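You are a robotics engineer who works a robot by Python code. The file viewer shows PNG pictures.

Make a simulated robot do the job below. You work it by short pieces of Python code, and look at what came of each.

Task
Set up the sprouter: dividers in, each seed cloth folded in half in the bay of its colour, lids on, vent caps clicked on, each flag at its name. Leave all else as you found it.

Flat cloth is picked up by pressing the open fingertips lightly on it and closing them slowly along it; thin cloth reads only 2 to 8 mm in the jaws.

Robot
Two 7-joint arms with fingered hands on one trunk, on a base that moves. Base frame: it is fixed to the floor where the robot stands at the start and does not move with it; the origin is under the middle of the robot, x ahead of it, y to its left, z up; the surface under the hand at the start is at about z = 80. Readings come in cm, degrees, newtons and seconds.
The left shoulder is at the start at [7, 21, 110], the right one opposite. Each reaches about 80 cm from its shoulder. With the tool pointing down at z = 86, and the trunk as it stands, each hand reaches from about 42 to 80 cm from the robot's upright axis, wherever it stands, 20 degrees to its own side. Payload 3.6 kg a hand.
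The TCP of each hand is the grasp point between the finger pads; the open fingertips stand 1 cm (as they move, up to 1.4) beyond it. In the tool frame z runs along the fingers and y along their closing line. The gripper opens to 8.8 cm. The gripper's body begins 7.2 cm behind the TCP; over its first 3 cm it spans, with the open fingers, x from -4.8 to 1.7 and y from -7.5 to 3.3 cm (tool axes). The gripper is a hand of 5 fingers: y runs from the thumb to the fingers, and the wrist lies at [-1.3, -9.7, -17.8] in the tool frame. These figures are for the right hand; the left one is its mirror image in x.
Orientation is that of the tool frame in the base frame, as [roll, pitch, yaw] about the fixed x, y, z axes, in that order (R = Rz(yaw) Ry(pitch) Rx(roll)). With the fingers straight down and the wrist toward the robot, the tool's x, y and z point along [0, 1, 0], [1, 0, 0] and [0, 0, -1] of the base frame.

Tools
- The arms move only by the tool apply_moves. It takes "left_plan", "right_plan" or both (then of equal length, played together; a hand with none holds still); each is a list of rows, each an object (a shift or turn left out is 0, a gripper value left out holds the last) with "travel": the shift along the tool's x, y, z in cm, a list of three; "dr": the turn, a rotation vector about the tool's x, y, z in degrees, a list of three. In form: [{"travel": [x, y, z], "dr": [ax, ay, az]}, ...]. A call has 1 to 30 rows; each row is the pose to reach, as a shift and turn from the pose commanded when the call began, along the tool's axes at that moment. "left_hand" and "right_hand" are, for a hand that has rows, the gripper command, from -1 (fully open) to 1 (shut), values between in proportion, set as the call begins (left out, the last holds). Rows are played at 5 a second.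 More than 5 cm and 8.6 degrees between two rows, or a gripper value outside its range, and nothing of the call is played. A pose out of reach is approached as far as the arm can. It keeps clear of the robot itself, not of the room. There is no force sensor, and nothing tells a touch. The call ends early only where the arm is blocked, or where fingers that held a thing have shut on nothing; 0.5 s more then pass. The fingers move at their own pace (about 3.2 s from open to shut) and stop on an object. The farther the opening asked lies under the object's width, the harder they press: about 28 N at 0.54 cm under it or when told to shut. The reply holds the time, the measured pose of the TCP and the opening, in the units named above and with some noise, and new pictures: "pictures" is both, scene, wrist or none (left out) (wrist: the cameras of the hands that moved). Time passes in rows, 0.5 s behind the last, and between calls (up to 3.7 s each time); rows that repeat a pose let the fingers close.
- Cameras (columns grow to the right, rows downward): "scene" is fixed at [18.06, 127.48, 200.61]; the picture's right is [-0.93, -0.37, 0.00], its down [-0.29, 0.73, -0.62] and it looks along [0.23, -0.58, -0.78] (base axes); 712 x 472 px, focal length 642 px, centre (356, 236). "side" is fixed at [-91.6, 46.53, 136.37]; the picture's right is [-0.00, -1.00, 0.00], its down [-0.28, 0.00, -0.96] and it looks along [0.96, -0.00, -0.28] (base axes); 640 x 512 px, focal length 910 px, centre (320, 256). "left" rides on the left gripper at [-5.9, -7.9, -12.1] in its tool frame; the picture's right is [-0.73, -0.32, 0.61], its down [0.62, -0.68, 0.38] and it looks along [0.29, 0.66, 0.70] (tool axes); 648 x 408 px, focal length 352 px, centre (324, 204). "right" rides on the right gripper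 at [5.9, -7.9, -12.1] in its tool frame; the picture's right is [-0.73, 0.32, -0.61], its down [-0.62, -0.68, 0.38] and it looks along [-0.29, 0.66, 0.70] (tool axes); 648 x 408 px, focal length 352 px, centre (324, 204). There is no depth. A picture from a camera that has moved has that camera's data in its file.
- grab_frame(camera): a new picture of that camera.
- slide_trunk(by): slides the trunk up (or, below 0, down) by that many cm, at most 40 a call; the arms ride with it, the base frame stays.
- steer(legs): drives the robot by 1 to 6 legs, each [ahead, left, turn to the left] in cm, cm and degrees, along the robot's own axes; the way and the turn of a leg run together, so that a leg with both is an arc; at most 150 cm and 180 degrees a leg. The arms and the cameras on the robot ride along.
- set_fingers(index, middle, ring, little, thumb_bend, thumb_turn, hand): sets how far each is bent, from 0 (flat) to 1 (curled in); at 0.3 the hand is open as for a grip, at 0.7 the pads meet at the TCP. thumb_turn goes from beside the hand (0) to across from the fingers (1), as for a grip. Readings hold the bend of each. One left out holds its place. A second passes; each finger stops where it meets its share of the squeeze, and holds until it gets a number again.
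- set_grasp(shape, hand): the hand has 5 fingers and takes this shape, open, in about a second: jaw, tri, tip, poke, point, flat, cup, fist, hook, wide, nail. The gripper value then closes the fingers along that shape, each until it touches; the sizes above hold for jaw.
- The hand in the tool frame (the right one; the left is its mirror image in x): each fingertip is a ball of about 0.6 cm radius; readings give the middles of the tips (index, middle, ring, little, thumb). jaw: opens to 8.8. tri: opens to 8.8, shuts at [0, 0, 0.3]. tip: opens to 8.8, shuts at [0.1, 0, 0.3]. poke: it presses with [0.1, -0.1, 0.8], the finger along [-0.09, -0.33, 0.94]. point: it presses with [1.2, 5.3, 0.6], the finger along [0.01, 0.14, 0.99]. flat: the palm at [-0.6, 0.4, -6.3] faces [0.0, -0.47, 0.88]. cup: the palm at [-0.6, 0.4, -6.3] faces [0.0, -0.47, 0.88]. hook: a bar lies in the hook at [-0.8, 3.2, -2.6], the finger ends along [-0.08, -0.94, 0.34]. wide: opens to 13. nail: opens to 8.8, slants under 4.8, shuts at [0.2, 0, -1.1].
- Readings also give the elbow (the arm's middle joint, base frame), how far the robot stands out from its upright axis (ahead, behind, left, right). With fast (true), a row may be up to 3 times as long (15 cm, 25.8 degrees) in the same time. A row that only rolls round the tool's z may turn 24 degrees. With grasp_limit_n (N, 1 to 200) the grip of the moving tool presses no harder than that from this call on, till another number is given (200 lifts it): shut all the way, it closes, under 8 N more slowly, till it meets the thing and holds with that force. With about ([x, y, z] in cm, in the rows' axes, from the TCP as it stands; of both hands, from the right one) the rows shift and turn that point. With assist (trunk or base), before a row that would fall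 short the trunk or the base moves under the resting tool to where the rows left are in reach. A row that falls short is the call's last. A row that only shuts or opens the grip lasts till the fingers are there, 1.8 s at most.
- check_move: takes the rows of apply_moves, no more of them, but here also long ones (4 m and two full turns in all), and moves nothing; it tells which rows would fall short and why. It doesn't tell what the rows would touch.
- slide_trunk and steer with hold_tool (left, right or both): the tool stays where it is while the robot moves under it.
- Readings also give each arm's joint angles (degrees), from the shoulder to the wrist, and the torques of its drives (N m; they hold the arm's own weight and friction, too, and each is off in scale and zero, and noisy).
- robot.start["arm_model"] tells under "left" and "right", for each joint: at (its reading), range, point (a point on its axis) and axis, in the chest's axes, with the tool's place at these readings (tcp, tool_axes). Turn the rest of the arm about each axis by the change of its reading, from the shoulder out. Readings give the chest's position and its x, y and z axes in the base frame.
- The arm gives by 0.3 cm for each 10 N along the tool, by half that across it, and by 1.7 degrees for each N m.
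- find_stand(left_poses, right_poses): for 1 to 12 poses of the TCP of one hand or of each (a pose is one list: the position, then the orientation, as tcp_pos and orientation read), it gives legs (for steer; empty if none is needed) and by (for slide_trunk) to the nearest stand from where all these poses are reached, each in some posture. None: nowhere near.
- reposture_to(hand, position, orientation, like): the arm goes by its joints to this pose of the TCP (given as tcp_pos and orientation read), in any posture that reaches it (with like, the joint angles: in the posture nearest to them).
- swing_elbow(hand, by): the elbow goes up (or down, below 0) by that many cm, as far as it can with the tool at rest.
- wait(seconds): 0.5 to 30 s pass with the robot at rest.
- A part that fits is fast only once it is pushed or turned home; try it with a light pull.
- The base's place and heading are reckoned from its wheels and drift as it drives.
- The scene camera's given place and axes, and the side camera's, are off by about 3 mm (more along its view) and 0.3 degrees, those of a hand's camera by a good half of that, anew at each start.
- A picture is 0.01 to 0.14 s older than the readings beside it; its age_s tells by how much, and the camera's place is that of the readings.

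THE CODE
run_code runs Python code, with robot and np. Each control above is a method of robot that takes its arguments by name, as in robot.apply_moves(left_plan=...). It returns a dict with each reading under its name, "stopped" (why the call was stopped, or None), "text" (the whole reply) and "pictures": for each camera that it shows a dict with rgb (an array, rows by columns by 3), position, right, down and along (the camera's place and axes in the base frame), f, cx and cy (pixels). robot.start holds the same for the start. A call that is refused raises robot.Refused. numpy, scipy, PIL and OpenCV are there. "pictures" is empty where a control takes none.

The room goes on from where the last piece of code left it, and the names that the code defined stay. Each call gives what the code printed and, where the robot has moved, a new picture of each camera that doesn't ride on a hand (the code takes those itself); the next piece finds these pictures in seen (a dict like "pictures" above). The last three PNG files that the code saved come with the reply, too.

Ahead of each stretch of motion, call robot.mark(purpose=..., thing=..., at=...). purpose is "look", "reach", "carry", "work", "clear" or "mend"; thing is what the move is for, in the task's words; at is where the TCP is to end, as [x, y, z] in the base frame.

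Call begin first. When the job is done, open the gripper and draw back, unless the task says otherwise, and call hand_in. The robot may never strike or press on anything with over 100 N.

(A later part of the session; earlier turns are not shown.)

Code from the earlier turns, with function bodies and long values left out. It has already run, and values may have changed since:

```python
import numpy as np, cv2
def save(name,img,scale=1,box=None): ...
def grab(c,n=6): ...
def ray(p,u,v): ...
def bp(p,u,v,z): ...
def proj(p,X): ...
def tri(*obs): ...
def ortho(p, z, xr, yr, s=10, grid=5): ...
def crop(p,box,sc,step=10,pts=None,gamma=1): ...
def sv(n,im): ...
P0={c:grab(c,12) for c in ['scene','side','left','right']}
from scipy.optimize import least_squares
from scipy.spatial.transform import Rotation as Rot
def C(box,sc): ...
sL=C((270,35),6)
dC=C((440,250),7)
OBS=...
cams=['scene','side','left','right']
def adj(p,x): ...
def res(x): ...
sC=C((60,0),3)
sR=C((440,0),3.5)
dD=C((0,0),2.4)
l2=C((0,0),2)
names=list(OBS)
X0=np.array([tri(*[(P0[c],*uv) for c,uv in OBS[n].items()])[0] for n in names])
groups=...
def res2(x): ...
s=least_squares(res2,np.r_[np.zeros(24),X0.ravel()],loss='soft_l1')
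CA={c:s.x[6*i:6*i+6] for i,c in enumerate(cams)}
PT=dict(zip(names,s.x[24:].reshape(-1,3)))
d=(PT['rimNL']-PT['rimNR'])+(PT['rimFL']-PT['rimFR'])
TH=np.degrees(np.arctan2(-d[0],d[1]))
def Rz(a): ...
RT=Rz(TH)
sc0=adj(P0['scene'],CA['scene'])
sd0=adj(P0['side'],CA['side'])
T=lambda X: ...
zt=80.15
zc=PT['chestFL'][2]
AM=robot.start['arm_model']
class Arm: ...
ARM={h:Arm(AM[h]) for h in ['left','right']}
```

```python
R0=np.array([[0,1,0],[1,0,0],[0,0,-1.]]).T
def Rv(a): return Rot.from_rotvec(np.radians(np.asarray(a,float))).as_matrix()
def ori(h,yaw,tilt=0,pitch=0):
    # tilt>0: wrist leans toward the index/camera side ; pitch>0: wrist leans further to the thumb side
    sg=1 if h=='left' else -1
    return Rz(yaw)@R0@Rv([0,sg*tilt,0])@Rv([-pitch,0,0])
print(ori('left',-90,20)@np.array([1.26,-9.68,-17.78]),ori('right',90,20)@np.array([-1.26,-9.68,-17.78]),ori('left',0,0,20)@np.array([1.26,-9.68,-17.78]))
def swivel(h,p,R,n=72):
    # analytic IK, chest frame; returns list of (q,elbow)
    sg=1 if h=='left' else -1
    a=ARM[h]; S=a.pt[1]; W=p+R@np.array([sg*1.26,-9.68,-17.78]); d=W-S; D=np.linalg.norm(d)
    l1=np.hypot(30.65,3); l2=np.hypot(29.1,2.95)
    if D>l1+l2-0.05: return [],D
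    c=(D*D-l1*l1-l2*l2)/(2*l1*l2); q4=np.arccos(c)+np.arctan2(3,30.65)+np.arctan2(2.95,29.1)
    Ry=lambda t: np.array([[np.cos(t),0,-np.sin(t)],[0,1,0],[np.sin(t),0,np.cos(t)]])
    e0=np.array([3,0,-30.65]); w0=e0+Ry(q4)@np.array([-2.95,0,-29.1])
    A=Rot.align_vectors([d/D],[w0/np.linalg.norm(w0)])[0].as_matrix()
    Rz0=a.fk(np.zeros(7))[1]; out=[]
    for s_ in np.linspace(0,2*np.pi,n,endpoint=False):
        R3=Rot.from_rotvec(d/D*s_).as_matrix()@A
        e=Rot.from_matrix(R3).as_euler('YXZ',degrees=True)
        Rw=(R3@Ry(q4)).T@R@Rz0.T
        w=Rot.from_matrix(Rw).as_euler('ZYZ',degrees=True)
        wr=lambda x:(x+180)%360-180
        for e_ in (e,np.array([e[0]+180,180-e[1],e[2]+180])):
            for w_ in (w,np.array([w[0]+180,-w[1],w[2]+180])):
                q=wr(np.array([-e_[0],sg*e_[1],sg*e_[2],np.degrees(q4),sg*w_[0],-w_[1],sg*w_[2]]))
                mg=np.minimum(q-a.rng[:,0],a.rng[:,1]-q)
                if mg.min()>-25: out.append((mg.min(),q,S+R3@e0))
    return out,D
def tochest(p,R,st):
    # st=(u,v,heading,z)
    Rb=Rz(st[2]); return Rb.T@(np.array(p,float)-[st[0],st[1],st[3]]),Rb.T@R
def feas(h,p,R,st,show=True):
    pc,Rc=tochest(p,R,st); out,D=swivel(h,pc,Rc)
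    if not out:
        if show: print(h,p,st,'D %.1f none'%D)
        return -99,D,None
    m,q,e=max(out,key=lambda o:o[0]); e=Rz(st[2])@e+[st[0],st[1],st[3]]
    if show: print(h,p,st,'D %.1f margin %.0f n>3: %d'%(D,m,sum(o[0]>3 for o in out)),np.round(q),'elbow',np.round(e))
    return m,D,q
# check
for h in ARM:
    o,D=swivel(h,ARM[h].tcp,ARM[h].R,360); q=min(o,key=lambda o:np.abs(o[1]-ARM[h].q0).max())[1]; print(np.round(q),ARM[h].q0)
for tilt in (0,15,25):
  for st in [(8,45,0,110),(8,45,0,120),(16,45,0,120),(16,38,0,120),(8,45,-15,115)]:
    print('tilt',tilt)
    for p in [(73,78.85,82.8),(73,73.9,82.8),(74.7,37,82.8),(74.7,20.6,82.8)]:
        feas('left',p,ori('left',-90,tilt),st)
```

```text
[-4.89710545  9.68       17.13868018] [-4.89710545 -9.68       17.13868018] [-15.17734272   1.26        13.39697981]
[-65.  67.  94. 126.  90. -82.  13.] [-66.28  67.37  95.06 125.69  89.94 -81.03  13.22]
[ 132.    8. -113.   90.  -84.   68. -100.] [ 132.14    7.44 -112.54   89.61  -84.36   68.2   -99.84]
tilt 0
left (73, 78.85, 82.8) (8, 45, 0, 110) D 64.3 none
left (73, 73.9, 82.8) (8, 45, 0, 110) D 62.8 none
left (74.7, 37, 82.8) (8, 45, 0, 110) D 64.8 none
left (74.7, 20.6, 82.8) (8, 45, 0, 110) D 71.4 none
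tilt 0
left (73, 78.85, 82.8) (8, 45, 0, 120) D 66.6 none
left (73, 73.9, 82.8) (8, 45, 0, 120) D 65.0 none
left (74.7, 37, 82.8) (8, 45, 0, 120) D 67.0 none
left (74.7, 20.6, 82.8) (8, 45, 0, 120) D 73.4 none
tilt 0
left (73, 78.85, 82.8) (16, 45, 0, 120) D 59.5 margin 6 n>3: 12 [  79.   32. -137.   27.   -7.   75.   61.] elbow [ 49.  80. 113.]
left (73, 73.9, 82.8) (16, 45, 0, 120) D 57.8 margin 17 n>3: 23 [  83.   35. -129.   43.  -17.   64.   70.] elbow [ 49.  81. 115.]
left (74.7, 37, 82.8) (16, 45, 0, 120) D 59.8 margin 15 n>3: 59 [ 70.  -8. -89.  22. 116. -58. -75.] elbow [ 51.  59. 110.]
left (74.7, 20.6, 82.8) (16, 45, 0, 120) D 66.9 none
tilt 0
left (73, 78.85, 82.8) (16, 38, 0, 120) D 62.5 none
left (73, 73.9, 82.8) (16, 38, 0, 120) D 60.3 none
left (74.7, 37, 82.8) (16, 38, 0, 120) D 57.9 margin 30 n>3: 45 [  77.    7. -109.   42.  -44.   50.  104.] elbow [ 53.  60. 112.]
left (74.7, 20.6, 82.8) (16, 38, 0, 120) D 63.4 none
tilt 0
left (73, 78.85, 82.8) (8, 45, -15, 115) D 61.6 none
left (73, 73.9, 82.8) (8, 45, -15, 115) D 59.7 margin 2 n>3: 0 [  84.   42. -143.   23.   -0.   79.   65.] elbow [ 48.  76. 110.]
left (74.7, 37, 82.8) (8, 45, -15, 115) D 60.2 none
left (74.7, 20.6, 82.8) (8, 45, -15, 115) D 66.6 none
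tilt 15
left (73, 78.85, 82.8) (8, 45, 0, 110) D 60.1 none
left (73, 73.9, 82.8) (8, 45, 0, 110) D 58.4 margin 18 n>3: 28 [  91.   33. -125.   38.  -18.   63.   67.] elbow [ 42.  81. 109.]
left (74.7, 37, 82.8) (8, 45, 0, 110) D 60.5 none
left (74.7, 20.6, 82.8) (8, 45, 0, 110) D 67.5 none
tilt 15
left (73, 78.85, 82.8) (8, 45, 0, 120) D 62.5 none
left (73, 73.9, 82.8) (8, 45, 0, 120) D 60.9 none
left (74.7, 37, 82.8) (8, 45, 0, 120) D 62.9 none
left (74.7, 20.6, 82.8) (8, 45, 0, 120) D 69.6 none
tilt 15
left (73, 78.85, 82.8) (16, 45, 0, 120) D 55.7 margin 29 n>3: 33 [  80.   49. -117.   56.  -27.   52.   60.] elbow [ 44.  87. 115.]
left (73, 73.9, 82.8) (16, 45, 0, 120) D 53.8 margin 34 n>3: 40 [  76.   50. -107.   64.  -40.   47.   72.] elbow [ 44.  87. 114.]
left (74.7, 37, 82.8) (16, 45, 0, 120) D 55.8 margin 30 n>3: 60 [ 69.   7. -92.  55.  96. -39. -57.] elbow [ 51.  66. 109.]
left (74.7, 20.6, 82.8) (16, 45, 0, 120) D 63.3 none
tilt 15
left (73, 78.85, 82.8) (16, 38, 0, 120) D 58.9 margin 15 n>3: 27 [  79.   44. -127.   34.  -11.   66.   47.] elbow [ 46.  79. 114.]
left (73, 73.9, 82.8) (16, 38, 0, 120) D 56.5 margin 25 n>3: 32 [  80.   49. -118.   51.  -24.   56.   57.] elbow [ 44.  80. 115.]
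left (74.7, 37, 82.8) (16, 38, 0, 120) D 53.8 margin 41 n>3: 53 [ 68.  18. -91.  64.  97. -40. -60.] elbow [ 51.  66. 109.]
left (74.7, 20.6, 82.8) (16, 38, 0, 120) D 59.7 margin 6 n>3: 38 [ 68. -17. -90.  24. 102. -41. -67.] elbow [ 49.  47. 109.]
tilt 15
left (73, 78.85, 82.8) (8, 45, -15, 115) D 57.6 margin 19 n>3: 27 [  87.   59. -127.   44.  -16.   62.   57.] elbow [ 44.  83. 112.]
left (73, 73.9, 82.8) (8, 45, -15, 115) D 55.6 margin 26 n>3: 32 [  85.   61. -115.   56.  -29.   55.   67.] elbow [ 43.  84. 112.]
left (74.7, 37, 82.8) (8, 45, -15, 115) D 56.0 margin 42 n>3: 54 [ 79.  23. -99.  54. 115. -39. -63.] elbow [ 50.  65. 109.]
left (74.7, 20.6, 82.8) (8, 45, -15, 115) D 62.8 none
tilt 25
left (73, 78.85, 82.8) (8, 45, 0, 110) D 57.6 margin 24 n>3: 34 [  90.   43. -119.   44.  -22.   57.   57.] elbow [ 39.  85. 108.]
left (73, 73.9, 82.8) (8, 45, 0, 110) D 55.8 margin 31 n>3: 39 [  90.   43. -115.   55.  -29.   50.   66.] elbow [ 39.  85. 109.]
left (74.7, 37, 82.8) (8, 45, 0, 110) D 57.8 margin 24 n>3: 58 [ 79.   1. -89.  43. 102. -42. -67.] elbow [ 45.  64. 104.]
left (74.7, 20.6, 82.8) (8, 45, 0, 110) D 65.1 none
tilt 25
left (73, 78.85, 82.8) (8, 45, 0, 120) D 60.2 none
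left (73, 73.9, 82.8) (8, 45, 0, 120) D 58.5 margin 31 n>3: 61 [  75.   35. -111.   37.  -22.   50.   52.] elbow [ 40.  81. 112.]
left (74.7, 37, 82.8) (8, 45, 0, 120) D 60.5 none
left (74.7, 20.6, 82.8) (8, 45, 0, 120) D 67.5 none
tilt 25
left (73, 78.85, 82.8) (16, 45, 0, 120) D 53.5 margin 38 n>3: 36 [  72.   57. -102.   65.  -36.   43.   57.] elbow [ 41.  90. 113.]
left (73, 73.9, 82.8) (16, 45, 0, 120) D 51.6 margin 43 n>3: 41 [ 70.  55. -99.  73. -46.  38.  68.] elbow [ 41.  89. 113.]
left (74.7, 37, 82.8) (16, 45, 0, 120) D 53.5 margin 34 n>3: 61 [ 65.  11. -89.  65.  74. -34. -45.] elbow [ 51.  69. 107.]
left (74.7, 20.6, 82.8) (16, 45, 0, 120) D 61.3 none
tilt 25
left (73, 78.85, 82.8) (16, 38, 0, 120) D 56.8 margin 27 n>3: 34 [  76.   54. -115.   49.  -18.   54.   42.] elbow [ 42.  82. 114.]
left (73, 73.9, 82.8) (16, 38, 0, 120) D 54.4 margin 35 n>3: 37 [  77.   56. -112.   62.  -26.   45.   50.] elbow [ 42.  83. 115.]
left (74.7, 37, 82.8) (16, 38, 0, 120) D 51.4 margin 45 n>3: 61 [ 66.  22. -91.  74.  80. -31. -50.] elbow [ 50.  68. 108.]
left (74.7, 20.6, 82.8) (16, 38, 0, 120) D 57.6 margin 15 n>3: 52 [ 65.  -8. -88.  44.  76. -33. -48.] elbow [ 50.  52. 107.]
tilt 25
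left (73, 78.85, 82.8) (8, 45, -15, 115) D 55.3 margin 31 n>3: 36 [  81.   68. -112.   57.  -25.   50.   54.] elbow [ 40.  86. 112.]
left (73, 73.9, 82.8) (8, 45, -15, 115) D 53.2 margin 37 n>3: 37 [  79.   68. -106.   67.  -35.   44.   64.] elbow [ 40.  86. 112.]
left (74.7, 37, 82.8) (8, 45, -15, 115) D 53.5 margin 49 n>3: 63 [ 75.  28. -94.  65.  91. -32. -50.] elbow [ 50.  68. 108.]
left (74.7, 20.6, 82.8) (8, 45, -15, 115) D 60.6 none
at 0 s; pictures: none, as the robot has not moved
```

```python
def bpy(p,u,v,y):
    o,d=ray(p,u,v); return o+d*(y-o[1])/d[1]
for q in [dD(1452,385),dD(1445,440),dC(1085,195),dC(1125,290),dC(1255,690),dC(1400,870)]:
    print(q,[np.round(bpy(sd0,*q,y),1) for y in (13.3,11)])
print('pink',tri((sc0,*sC(420,1310)),(sd0,*dD(60,655))))
print('pink',T(tri((sc0,*sC(420,1310)),(sd0,*dD(60,655)))[0]),T(tri((sc0,*sC(335,1290)),(sd0,*dD(63,617)))[0]))
print('blue',T(tri((sc0,*sC(890,1386)),(sd0,*dD(12,770)))[0]))
for q in [dD(60,1110),dD(117,1105),dD(183,1092),dD(222,1090)]:
    print(q,[T(bp(sd0,*q,z)) for z in (77,)])
print('apron',[T(bpy(sd0,*dD(36,1100),y)) for y in (85.4,)])
sv('a.png',crop(P0['scene'],(395,130,535,245),9,10,gamma=0.6))
sv('b.png',crop(P0['scene'],(380,0,500,75),10,10,gamma=0.6))
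sv('c.png',crop(P0['side'],(530,20,640,190),7,10,gamma=0.7))
```

```text
(605.0, 160.41666666666669) [array([ 13.1,  13.3, 116.9]), array([ 20.3,  11. , 115.6])]
(602.0833333333334, 183.33333333333334) [array([ 13.4,  13.3, 114.2]), array([ 20.6,  11. , 112.6])]
(595.0, 277.85714285714283) [array([ 12.8,  13.3, 102.7]), array([ 20. ,  11. , 100.4])]
(600.7142857142858, 291.42857142857144) [array([ 10.2,  13.3, 101.8]), array([17.3, 11. , 99.4])]
(619.2857142857142, 348.57142857142856) [array([ 2.1, 13.3, 97.9]), array([ 8.6, 11. , 95.2])]
(640.0, 374.2857142857143) [array([-4.7, 13.3, 97.8]), array([ 1.3, 11. , 95.2])]
pink (array([60.27276782, 97.9675004 , 88.18483793]), [0.052305715743511, 0.05230571574353567])
pink [75.4  86.87 88.18] [80.31 87.23 89.63]
blue [46.9  85.67 89.7 ]
(25.0, 462.5) [array([27.64, 81.29, 77.  ])]
(48.75, 460.4166666666667) [array([27.71, 78.32, 77.  ])]
(76.25, 455.0) [array([28.6 , 74.91, 77.  ])]
(92.5, 454.1666666666667) [array([28.49, 72.81, 77.  ])]
apron [array([26.31, 82.22, 78.42])]
at 0 s; pictures: a.png, b.png, c.png
```

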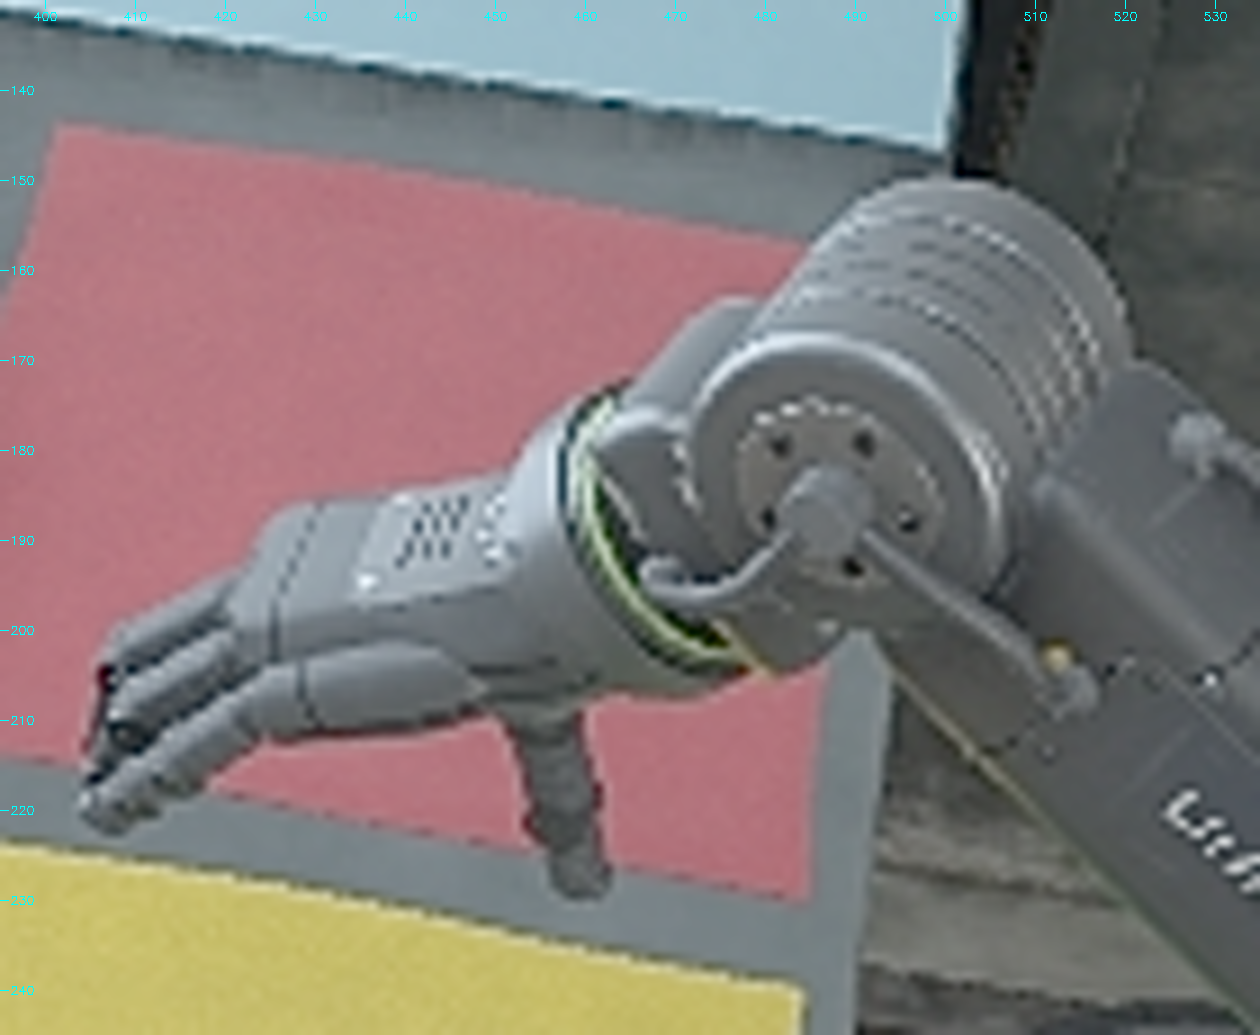

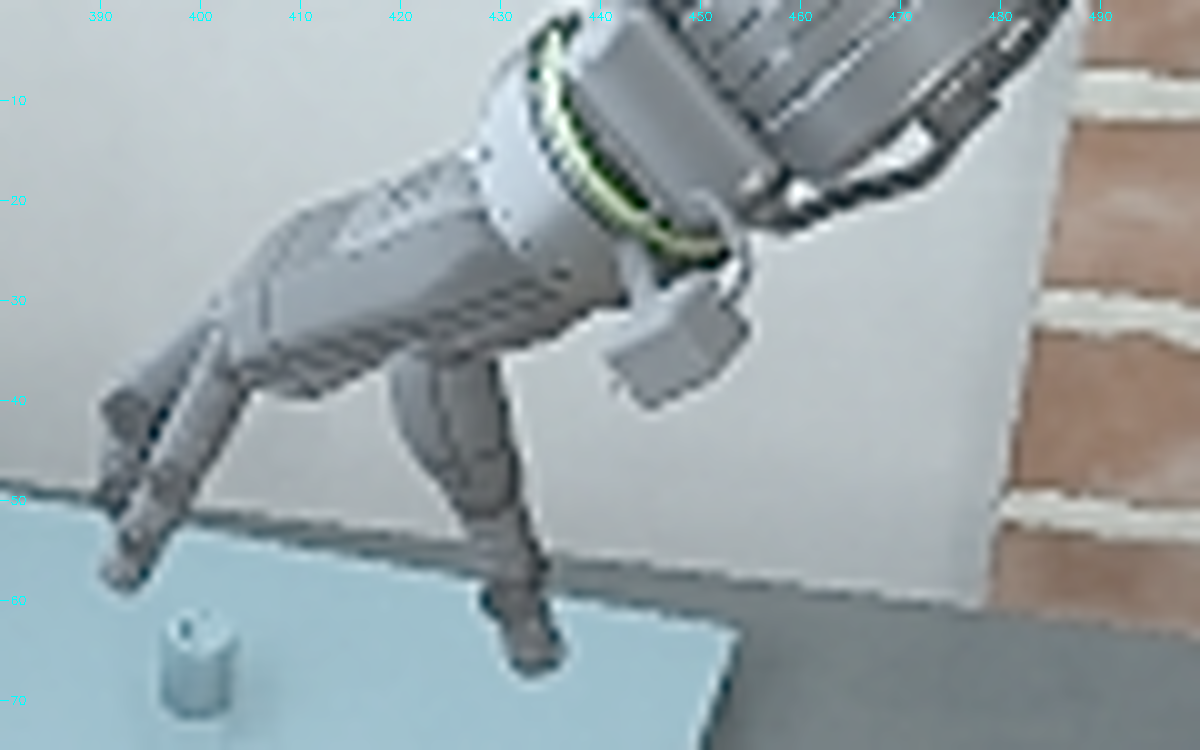

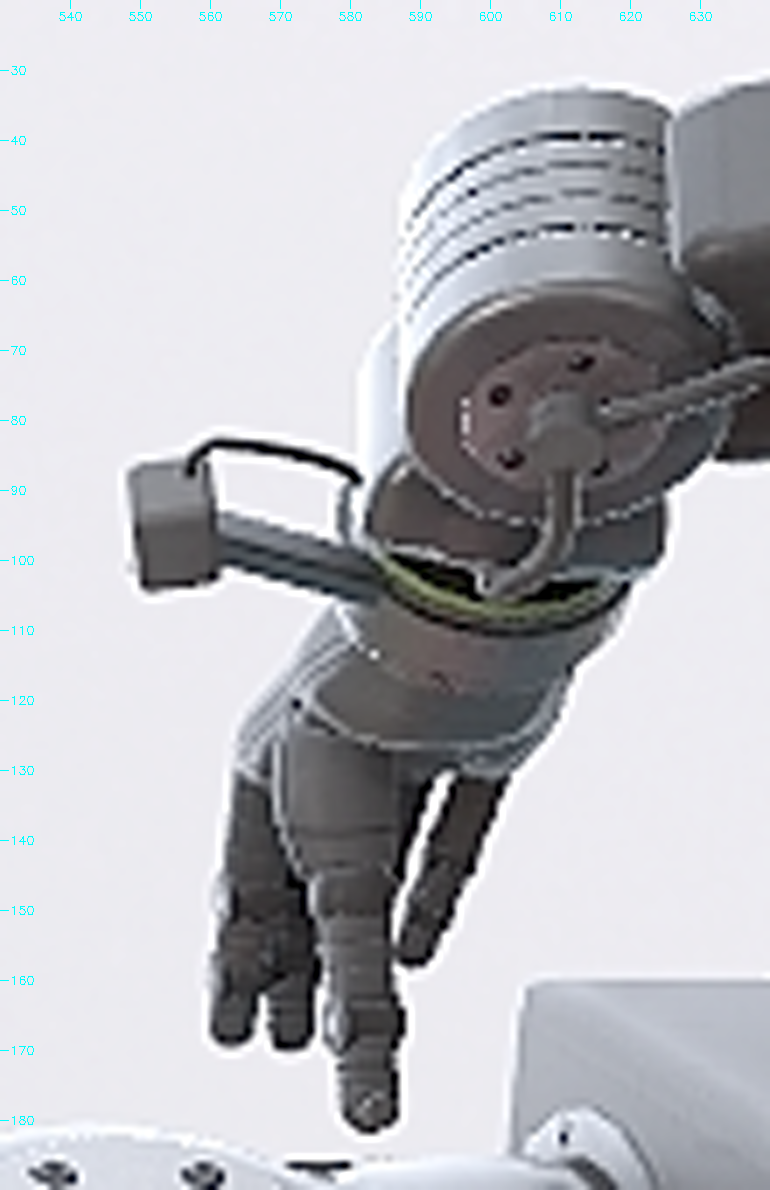

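```python
from scipy.ndimage import map_coordinates, gaussian_filter1d
print('column',[np.round(bp(sc0,*sR(*q),z),1) for z in (28,32) for q in [(440,1180),(580,1225),(480,1000)]])
ps=[robot.grab_frame(camera='left')['pictures']['left'] for i in range(8)]
print(np.std([p['position'] for p in ps],0),np.std([p['along'] for p in ps],0))
def xf(p,R,t):
    q=dict(p); q['position']=R@p['position']+t
    for k in ['right','down','along']: q[k]=R@p[k]
    return q
def toT(p): return xf(p,RT.T,np.zeros(3))
def samp(img,uv):
    return np.stack([map_coordinates(img[...,c],[uv[...,1]-0.5,uv[...,0]-0.5],order=1,mode='nearest') for c in range(3)],-1)
def lin(rgb): return (rgb.astype(np.float32)/255.)
def find_edges(p,A,B,R=4,step=4,test=None,ming=0.04,trim=0.0):
    # returns ts, found uv, normals ; normal = left of A->B in the image
    a,b=proj(p,A),proj(p,B)
    if (np.array(A)-p['position'])@p['along']<2 or (np.array(B)-p['position'])@p['along']<2:
        tt=np.linspace(0,1,60); XX=np.array(A)+tt[:,None]*(np.array(B)-A); ok=(XX-p['position'])@p['along']>3
        if ok.sum()<2: return np.zeros(0),np.zeros((0,2)),np.zeros(2)
        t0,t1=tt[ok][[0,-1]]; a,b=proj(p,XX[ok][0]),proj(p,XX[ok][-1])
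    else: t0,t1=0,1
    L=np.linalg.norm(b-a); n=int(min(80,max(2,L/step)))
    ts=t0+(t1-t0)*(trim+(1-2*trim)*(np.arange(n)+.5)/n)
    uv=proj(p,np.array(A)+ts[:,None]*(np.array(B)-A)); tg=(b-a)/L; nr=np.array([tg[1],-tg[0]])
    H,W=p['rgb'].shape[:2]
    ok=(uv[:,0]>R+2)&(uv[:,0]<W-R-2)&(uv[:,1]>R+2)&(uv[:,1]<H-R-2)
    ts,uv=ts[ok],uv[ok]
    if len(ts)==0: return ts,uv,nr
    if 'f32' not in p: p['f32']=lin(p['rgb'])
    ss=np.arange(-R-2.5,R+2.51,0.25)
    pr=np.mean([samp(p['f32'],uv[:,None,:]+ss[None,:,None]*nr+k*tg) for k in (-1.5,-.5,.5,1.5)],0)
    g=gaussian_filter1d(pr,2.0,axis=1,order=1)*4
    gm=np.linalg.norm(g,axis=2); T_=[];U=[]
    for i in range(len(ts)):
        c=[j for j in range(10,len(ss)-10) if gm[i,j]>=gm[i,j-1] and gm[i,j]>gm[i,j+1] and gm[i,j]>ming and (test is None or test(pr[i,j+6],pr[i,j-6]))]
        if not c: continue
        j=max(c,key=lambda j:gm[i,j]*np.exp(-ss[j]**2/(2*(R)**2)))
        den=gm[i,j-1]-2*gm[i,j]+gm[i,j+1]; o=0.5*(gm[i,j-1]-gm[i,j+1])/den if den<0 else 0
        T_.append(ts[i]);U.append(uv[i]+(ss[j]+0.25*o)*nr)
    return np.array(T_),np.array(U).reshape(-1,2),nr
def fit(model,x0,sig=None,Rs=(5,3,2),step=4,verbose=True,px=0.3):
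    # model(x)-> list of (cam,A,B,test)
    x=np.array(x0,float); x0=np.array(x0,float)
    for R in Rs:
        M=model(x); F=[find_edges(m[0],m[1],m[2],R,step,m[3]) for m in M]
        def rs(x):
            r=[]
            for m,(ts,U,nr) in zip(model(x),F):
                if len(ts): r.append((proj(m[0],np.array(m[1])+ts[:,None]*(np.array(m[2])-m[1]))-U)@nr/px)
            if sig is not None: r.append((x-x0)/np.array(sig))
            return np.concatenate(r)
        s=least_squares(rs,x,loss='cauchy',f_scale=max(1.0,R/2),x_scale=1.0); x=s.x
    n=sum(len(f[0]) for f in F)
    try: sd=np.sqrt(np.diag(np.linalg.inv(s.jac.T@s.jac)))
    except: sd=None
    if verbose: print('n',n,'med px %.2f'%(np.median(np.abs(s.fun[:n]))*px),'x',np.round(x,3),'sd',None if sd is None else np.round(sd,3))
    fit.last=(model(x),F); fit.sd=sd
    return x
def sat(c): return (c.max()-c.min())/(c.max()+1e-3)
def isr(c): return c[0]>1.25*c[1] and c[0]>1.15*c[2]
def isy(c): return c[0]>1.25*c[2] and c[1]>1.2*c[2] and c[1]>0.7*c[0]
def isg(c): return c[1]>1.2*c[0] and c[1]>1.1*c[2]
def isw(c): return sat(c)<0.25 and c.mean()>0.42
COL={'r':isr,'y':isy,'g':isg}
def rect(u0,u1,v0,v1,z):
    c=[np.array(q,float) for q in [(u0,v0,z),(u1,v0,z),(u1,v1,z),(u0,v1,z)]]
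    return [(c[i],c[(i+1)%4]) for i in range(4)]  # ccw from above: image-left is inside
TR=dict(uc=72.15,vc=28.82,pitch=16.39,hu=12.4,hv=6.42,w=0.8,zf=80.64,zr=84.05,ou=14.72,ov=24.85,t=0.6)
def tray_model(p,t=None,rim=True,bays='ryg'):
    t=t or TR; M=[]
    for k,c in zip((-1,0,1),'ryg'):
        if c not in bays: continue
        v=t['vc']+k*t['pitch']; f=COL[c]
        for A,B in rect(t['uc']-t['hu'],t['uc']+t['hu'],v-t['hv'],v+t['hv'],t['zf']): M.append((p,A,B,lambda l,r,f=f:f(l) and isw(r)))
        for A,B in rect(t['uc']-t['hu']+t['w'],t['uc']+t['hu']-t['w'],v-t['hv']+t['w'],v+t['hv']-t['w'],t['zf']): M.append((p,A,B,lambda l,r,f=f:f(r) and isw(l)))
    if rim:
        for A,B in rect(t['uc']-t['ou'],t['uc']+t['ou'],t['vc']-t['ov'],t['vc']+t['ov'],t['zr']): M.append((p,A,B,lambda l,r:isw(l) and l.mean()>r.mean()+0.08))
        for A,B in rect(t['uc']-t['ou']+t['t'],t['uc']+t['ou']-t['t'],t['vc']-t['ov']+t['t'],t['vc']+t['ov']-t['t'],t['zr']): M.append((p,A,B,lambda l,r:isw(r) and isw(l) and r.mean()>l.mean()+0.04))
    return M
def draw(p,segs,box,sc,gamma=1,col=(255,0,255),step=20,found=None):
    im=crop(p,box,sc,step,gamma=gamma); ov=im.copy()
    for A,B in segs:
        X=np.array(A)+np.linspace(0,1,30)[:,None]*(np.array(B,float)-A); X=X[(X-p['position'])@p['along']>2]
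        if len(X)<2: continue
        uv=(proj(p,X)-box[:2])*sc-0.5
        cv2.polylines(ov,[np.round(uv*16).astype(np.int32)],False,col,1,cv2.LINE_AA,4)
    if found is not None:
        for U in found: cv2.circle(ov,tuple(np.round(((U-box[:2])*sc-.5)).astype(int).tolist()),2,(0,255,0),-1)
    return cv2.addWeighted(ov,0.7,im,0.3,0)
def adjc(p,x):
    # correction in camera axes
    q=dict(p); A=np.array([p['right'],p['down'],p['along']]).T
    q['position']=p['position']+A@x[:3]; A2=A@Rv(x[3:6]); q['right'],q['down'],q['along']=A2.T
    return q
for c in P0: P0[c]['f32']=lin(P0[c]['rgb'])
base={c:toT(adj(P0[c],CA[c])) for c in cams}
keys=['pitch','hu','hv','w','zr','ou','ov','t']
def m1(x):
    t=dict(TR); t.update(zip(keys,x[:8])); M=[]
    for i,c in enumerate(['scene','left','right']): M+=tray_model(adjc(base[c],x[8+6*i:14+6*i]),t)
    return M
x=fit(m1,[TR[k] for k in keys]+[0]*18,[1]*8+[.1,.1,.1,.1,.1,.1]*3,Rs=(3,2,1.5))
print(dict(zip(keys,np.round(x[:8],3))))
xs1=x
M,F=fit.last; k=len(M)//3
sv('a.png',draw(M[k][0],[(m[1],m[2]) for m in M[k:2*k]],(220,0,620,300),4,found=np.vstack([f[1] for f in F[k:2*k]])))
```

```text
column [array([-5.1, 13.7, 28. ]), array([-17.1,  13.6,  28. ]), array([-5.1, -6.6, 28. ]), array([-4.5, 16.3, 32. ]), array([-16.2,  16.3,  32. ]), array([-4.5, -3.5, 32. ])]
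[3.55271368e-15 7.10542736e-15 1.42108547e-14] [0.00000000e+00 0.00000000e+00 1.11022302e-16]
n 1593 med px 0.08 x [ 1.6388e+01  1.2385e+01  6.4460e+00  8.6400e-01  8.4067e+01  1.4718e+01
  2.4886e+01  5.9200e-01  1.1300e-01  8.3000e-02  2.8000e-02  3.9000e-02
 -4.1000e-02  4.4000e-02 -1.1400e-01 -3.9000e-02 -6.0000e-02 -2.8000e-02
  1.2400e-01  8.8000e-02 -5.0000e-03  3.6000e-02 -2.5000e-02  7.6000e-02
  5.7000e-02 -1.5000e-02] sd [0.014 0.011 0.006 0.003 0.009 0.013 0.022 0.005 0.148 0.132 0.105 0.048
 0.055 0.031 0.042 0.03  0.047 0.032 0.042 0.017 0.056 0.048 0.044 0.045
 0.058 0.05 ]
{'pitch': np.float64(16.388), 'hu': np.float64(12.385), 'hv': np.float64(6.446), 'w': np.float64(0.864), 'zr': np.float64(84.067), 'ou': np.float64(14.718), 'ov': np.float64(24.886), 't': np.float64(0.592)}
at 0 s; pictures: a.png
```

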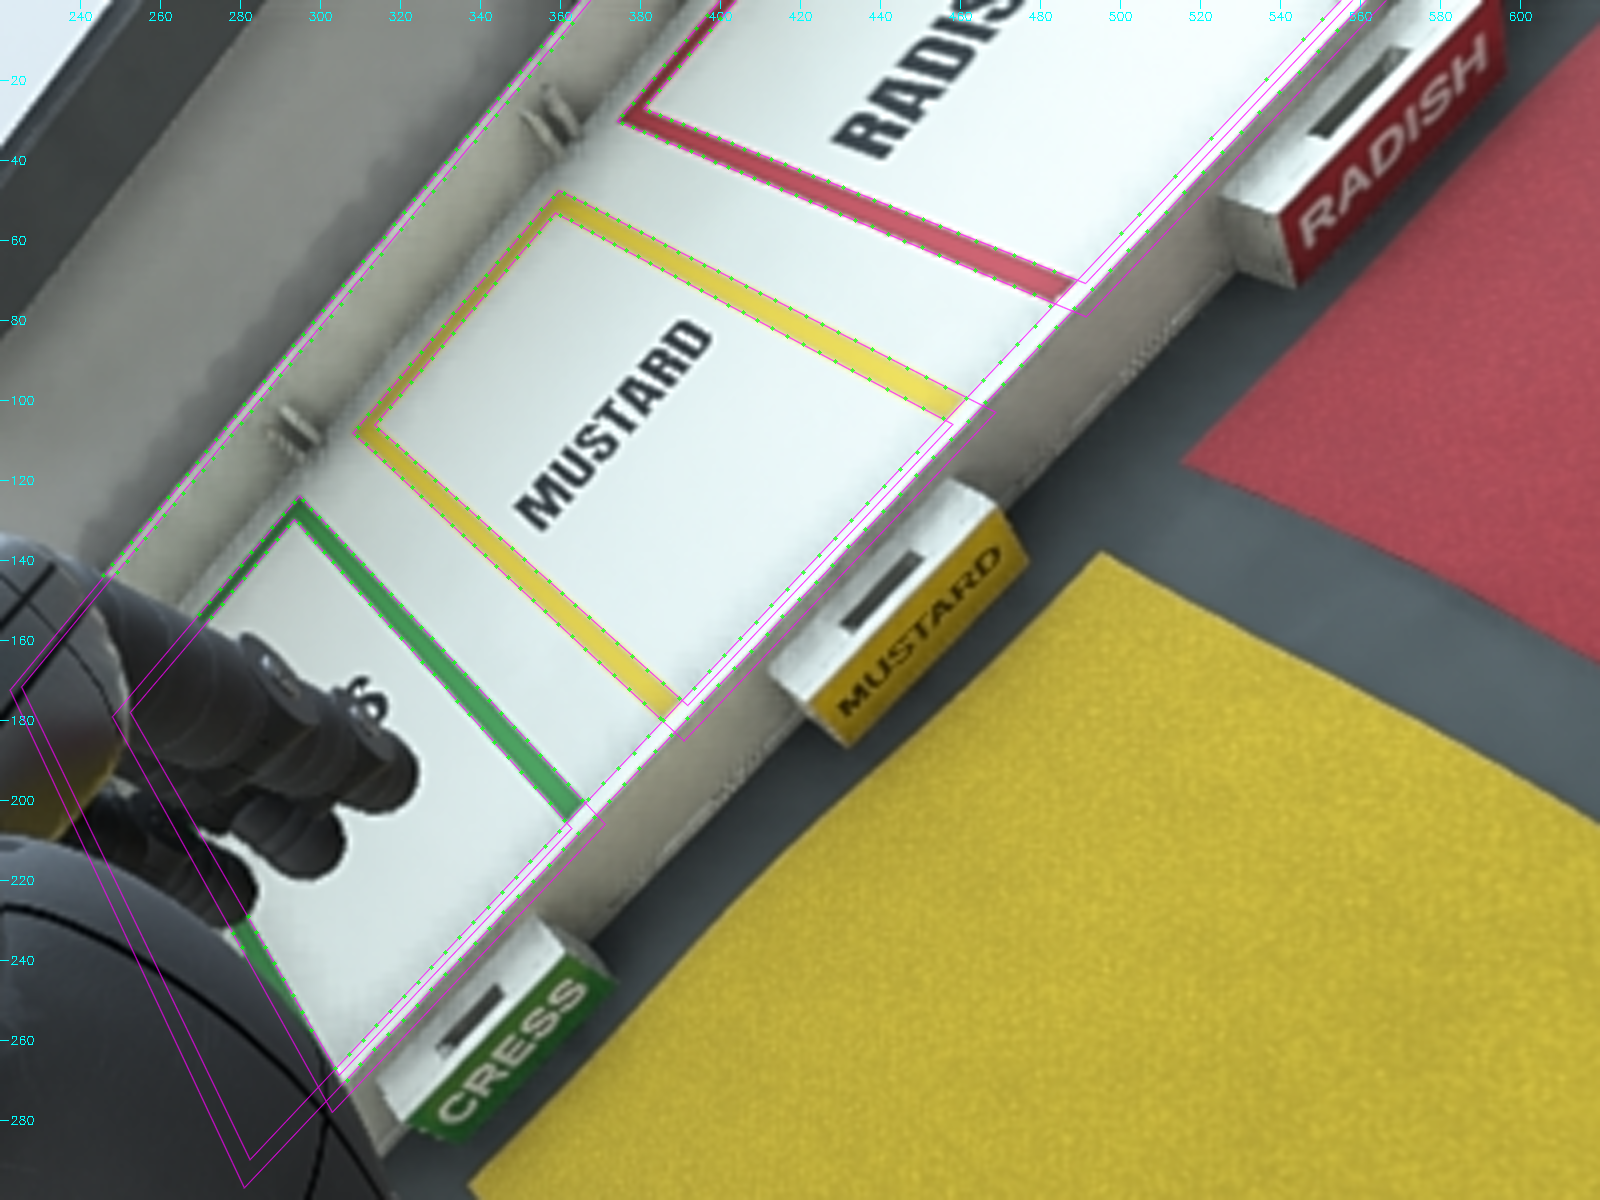

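```python
np.set_printoptions(suppress=True,linewidth=160)
TR.update(zip(keys,map(float,xs1[:8])))
K0={c:adjc(base[c],xs1[8+6*i:14+6*i]) for i,c in enumerate(['scene','left','right'])}
K0['side']=base['side']
SCN={k:K0['scene'][k] for k in ['position','right','down','along']}
SID={k:K0['side'][k] for k in ['position','right','down','along']}
def scene(n=6):
    p=grab('scene',n); p.update(SCN); return p
def side(n=6):
    p=grab('side',n); p.update(SID); return p
def plane(p,o,e1,e2,r1,r2,s=40,grid=1,gamma=1):
    a=np.arange(r1[0],r1[1],np.sign(r1[1]-r1[0])/s); b=np.arange(r2[0],r2[1],np.sign(r2[1]-r2[0])/s)
    A,B=np.meshgrid(a,b); X=np.array(o)+A[...,None]*np.array(e1)+B[...,None]*np.array(e2)
    uv=proj(p,X).astype(np.float32); uv[(X-p['position'])@p['along']<1]=-100
    im=cv2.remap(p['rgb'],uv[...,0]-0.5,uv[...,1]-0.5,cv2.INTER_CUBIC)
    if gamma!=1: im=(255*(im/255.)**gamma).astype(np.uint8)
    im=np.ascontiguousarray(im); ov=im.copy()
    if grid:
      for x in np.arange(np.ceil(min(r1)/grid)*grid,max(r1),grid):
        c=int(round(abs(x-r1[0])*s)); cv2.line(ov,(c,0),(c,im.shape[0]),(0,255,255),1)
        for I in (im,ov): cv2.putText(I,'%g'%x,(c+2,12),0,0.42,(255,0,255),1)
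      for x in np.arange(np.ceil(min(r2)/grid)*grid,max(r2),grid):
        c=int(round(abs(x-r2[0])*s)); cv2.line(ov,(0,c),(im.shape[1],c),(0,255,255),1)
        for I in (im,ov): cv2.putText(I,'%g'%x,(2,c-2),0,0.42,(255,0,255),1)
    return cv2.addWeighted(ov,0.3,im,0.7,0)
def top(p,z,ur,vr,s=20,grid=2,gamma=1): return plane(p,(0,0,z),(0,1,0),(1,0,0),(vr[1],vr[0]),(ur[1],ur[0]),s,grid,gamma)
def front(p,u,vr,zr,s=40,grid=1,gamma=1): return plane(p,(u,0,0),(0,1,0),(0,0,1),(vr[1],vr[0]),(zr[1],zr[0]),s,grid,gamma)
sv('a.png',np.vstack([np.hstack([front(K0[c],85.7,(v-3,v+3),(79.5,85),70) for c in ['left','scene','right']]) for v in (37,20.6)]))
sv('b.png',top(K0['scene'],84.25,(54,88),(56,83),36,2,0.6))
sv('c.png',np.hstack([front(K0['side'],56.5,(71,82),(79,86),70,1,0.6),front(K0['side'],59.6,(63,73),(82,89),70,1,0.8)]))
```

```text
at 0 s; pictures: a.png, b.png, c.png
```

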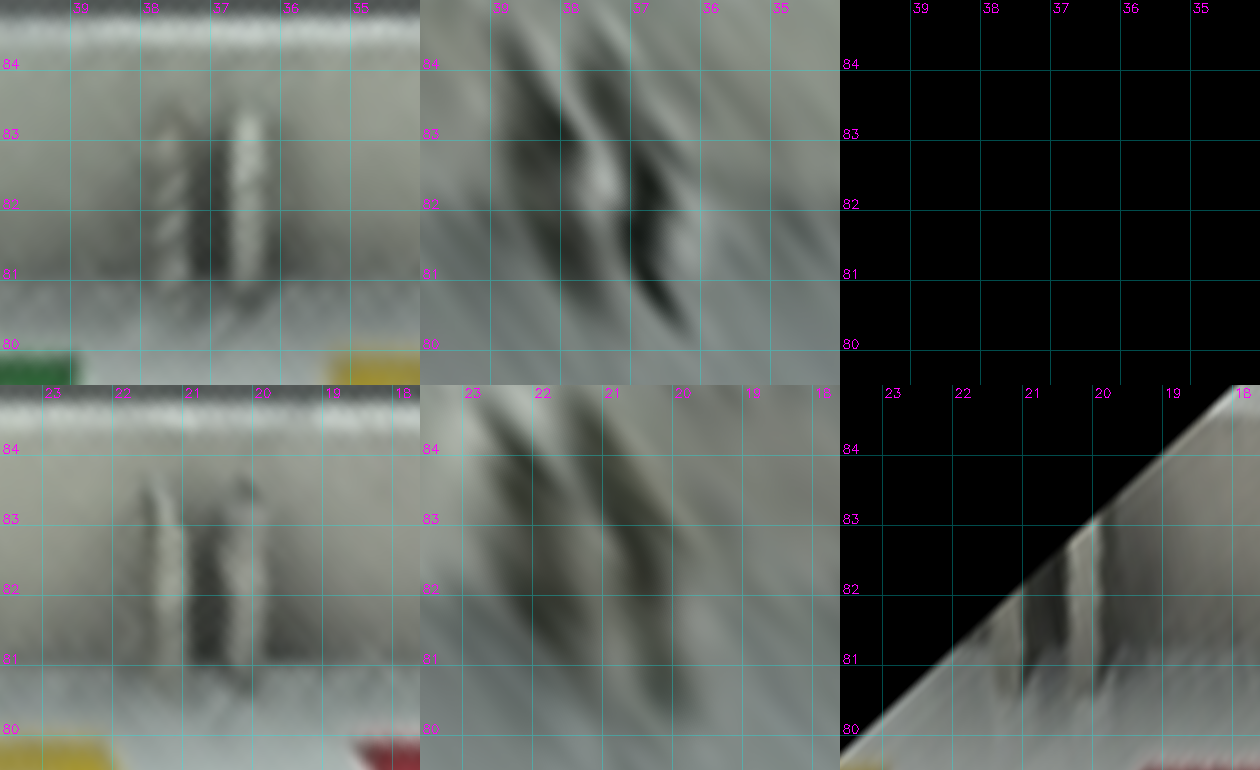

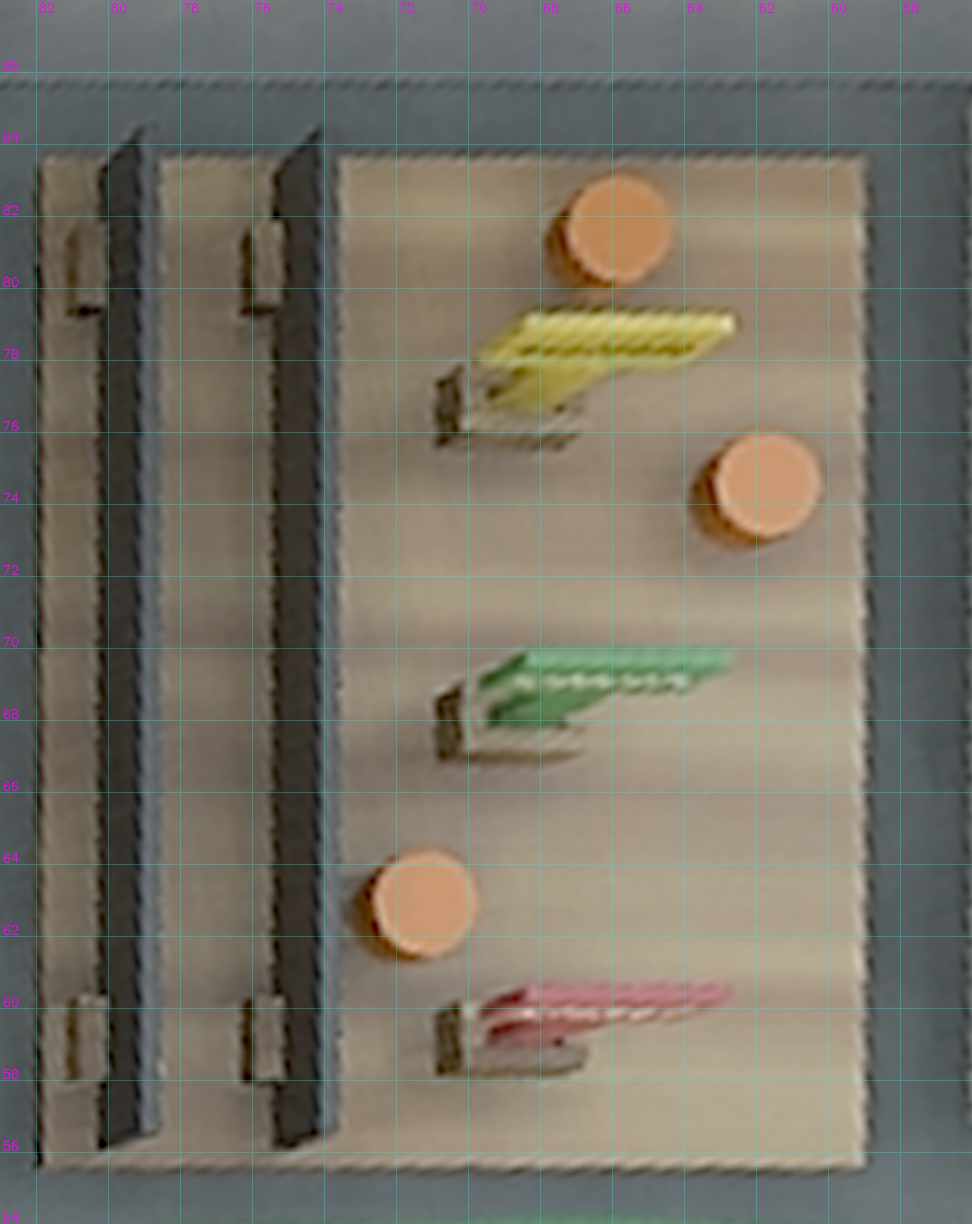

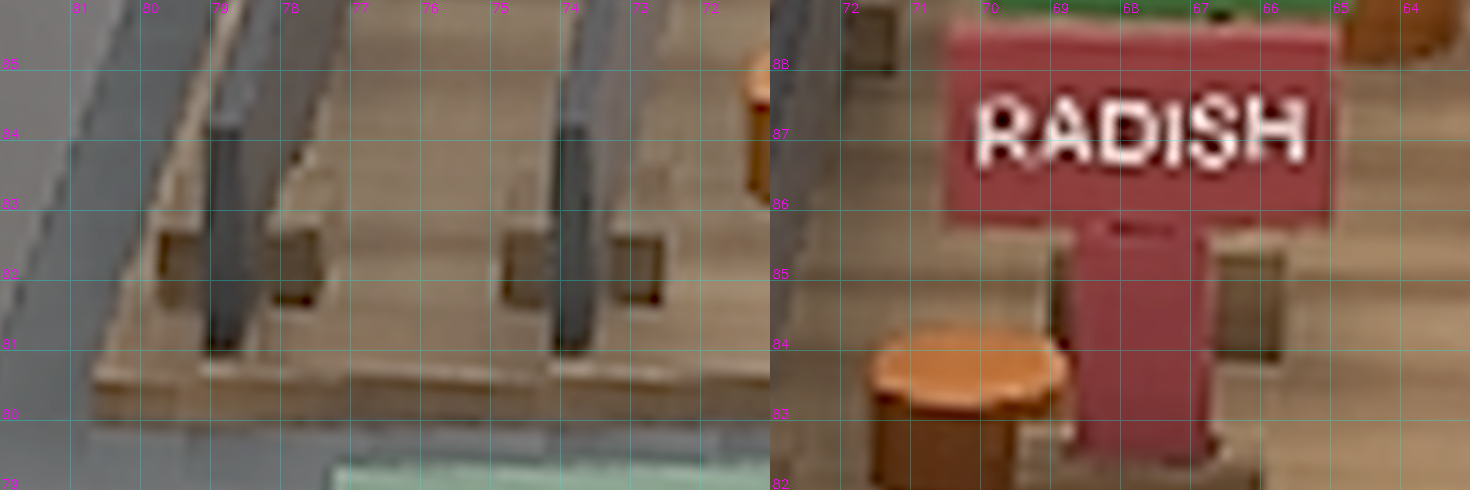

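```python
S=dict(robot.start)
OT={'R':RT.copy(),'t':np.zeros(3)}   # table -> odometry frame
def upd(r):
    for k,v in r.items():
        if k!='pictures': S[k]=v
    return r
def pose_o(h): return np.array(S[h+'_tcp_pos']),Rot.from_euler('xyz',S[h+'_orientation'],degrees=True).as_matrix()
def pose(h):
    p,R=pose_o(h); return OT['R'].T@(p-OT['t']),OT['R'].T@R
def to_o(p,R=None):
    po=OT['R']@np.array(p,float)+OT['t']
    return po if R is None else (po,OT['R']@R)
def stand():
    c=OT['R'].T@(np.array(S['chest position'])-OT['t']); x,y,hd=S['robot x, y, heading']
    b=OT['R'].T@(np.array([x,y,0])-OT['t']); return (b[0],b[1],hd-np.degrees(np.arctan2(OT['R'][1,0],OT['R'][0,0])),c[2])
def rv(R): return np.degrees(Rot.from_matrix(R).as_rotvec())
def rows_from(start,poses):
    p0,Rs=start
    return [{'travel':(Rs.T@(np.array(p)-p0)).tolist(),'dr':rv(Rs.T@R).tolist()} for p,R in poses]
def cam(h,n=6):
    p=grab(h,n); return xf(p,OT['R'].T,-OT['R'].T@OT['t'])
# nominal camera mounts
MOUNT={}
for h in ['left','right']:
    p,R=pose_o(h); q=P0[h]
    MOUNT[h]=(R.T@(q['position']-p),R.T@np.array([q['right'],q['down'],q['along']]).T); print(h,MOUNT[h])
def vcam(h,p,R):
    A=R@MOUNT[h][1]; return dict(position=np.array(p)+R@MOUNT[h][0],right=A[:,0],down=A[:,1],along=A[:,2],f=352.3,cx=324.,cy=204.)
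print(stand())
S1=(17,38,0,110)
for tilt in (20,25):
  for p in [(70.7,78.85,82.6),(70.7,78.85,92),(73,73.9,82.6),(74.7,37,82.4),(72.3,20.6,82.4),(72.3,20.6,90)]:
    feas('left',p,ori('left',-90,tilt),S1)
# path checks in robot-relative terms
st=stand()
def rel(p,R,stt):
    pc,Rc=tochest(p,R,stt); Rb=Rz(st[2]); return Rb@pc+[st[0],st[1],st[3]],Rb@Rc
r=robot.check_move(left_plan=rows_from(pose('left'),[rel((69,78.85,92),ori('left',-90,22),S1),rel((70.7,78.85,82.6),ori('left',-90,22),S1),rel((70.7,78.85,92),ori('left',-90,22),S1),rel((72.3,20.6,90),ori('left',-90,22),S1),rel((72.3,20.6,82.4),ori('left',-90,22),S1)]))
print(r)
```

```text
left (array([ -5.94478382,  -7.88967308, -12.02964272]), array([[-0.72515484,  0.62533479,  0.28828261],
       [-0.3240968 , -0.67934397,  0.65837151],
       [ 0.60754566,  0.38398981,  0.69529857]]))
right (array([  5.86      ,  -7.89105413, -12.05624588]), array([[-0.72709187, -0.62134579, -0.29200485],
       [ 0.32025955, -0.68318328,  0.65627314],
       [-0.60726538,  0.38365352,  0.69572893]]))
(np.float64(0.007187013634705909), np.float64(-0.32549707653835314), np.float64(-9.554763274567296), np.float64(109.93999999999998))
left (70.7, 78.85, 82.6) (17, 38, 0, 110) D 52.5 margin 23 n>3: 32 [  95.   66. -119.   70.  -34.   58.   62.] elbow [ 39.  86. 110.]
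left (70.7, 78.85, 92) (17, 38, 0, 110) D 51.4 margin 19 n>3: 31 [-46. 128.  10.  73.  -1.  59.  50.] elbow [ 40.  83. 121.]
left (73, 73.9, 82.6) (17, 38, 0, 110) D 51.8 margin 27 n>3: 34 [  91.   62. -111.   72.  -40.   54.   70.] elbow [ 40.  85. 109.]
left (74.7, 37, 82.4) (17, 38, 0, 110) D 48.7 margin 46 n>3: 44 [  84.   25. -101.   83.   94.  -35.  -43.] elbow [ 53.  69. 107.]
left (72.3, 20.6, 82.4) (17, 38, 0, 110) D 53.2 margin 23 n>3: 57 [ 77.   0. -91.  67.  77. -43. -28.] elbow [ 54.  56. 103.]
left (72.3, 20.6, 90) (17, 38, 0, 110) D 52.2 margin 24 n>3: 49 [ 85.   1. -89.  71.  82. -48. -26.] elbow [ 54.  56. 108.]
left (70.7, 78.85, 82.6) (17, 38, 0, 110) D 51.4 margin 27 n>3: 40 [  89.   70. -110.   74.  -38.   54.   61.] elbow [ 37.  87. 109.]
left (70.7, 78.85, 92) (17, 38, 0, 110) D 50.3 margin 22 n>3: 36 [-44. 124.  11.  78.  -4.  54.  49.] elbow [ 38.  84. 121.]
left (73, 73.9, 82.6) (17, 38, 0, 110) D 50.6 margin 33 n>3: 37 [  91.   65. -112.   76.  -39.   48.   67.] elbow [ 39.  86. 109.]
left (74.7, 37, 82.4) (17, 38, 0, 110) D 47.5 margin 46 n>3: 46 [  84.   27. -101.   87.   84.  -32.  -37.] elbow [ 52.  70. 106.]
left (72.3, 20.6, 82.4) (17, 38, 0, 110) D 52.1 margin 24 n>3: 58 [ 77.   1. -92.  71.  68. -41. -23.] elbow [ 54.  57. 103.]
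left (72.3, 20.6, 90) (17, 38, 0, 110) D 51.0 margin 25 n>3: 52 [ 85.   2. -89.  75.  74. -47. -21.] elbow [ 54.  57. 107.]
{'stopped': None, 'text': 'left hand would fall short: row 2, 4, 5 (row 2: joint 1, 5 at its end (1 is at the shoulder); short by 0.7 cm and 0.0 degrees; another posture of the arm reaches the last pose; with assist the robot looks for a place from which the rows are in reach)\nleft fingertips at the last pose, as now bent (base frame): [[54.8, -22.9, 82.0], [56.2, -23.0, 82.5], [57.4, -23.0, 83.3], [58.0, -22.8, 85.2], [55.3, -13.0, 82.3]]', 'left hand would fall short': 'row 2, 4, 5 (row 2: joint 1, 5 at its end (1 is at the shoulder); short by 0.7 cm and 0.0 degrees; another posture of the arm reaches the last pose; with assist the robot looks for a place from which the rows are in reach)', 'left fingertips at the last pose, as now bent (base frame)': [[54.8, -22.9, 82.0], [56.2, -23.0, 82.5], [57.4, -23.0, 83.3], [58.0, -22.8, 85.2], [55.3, -13.0, 82.3]], 'pictures': {}}
at 0 s; pictures: scene, side
```

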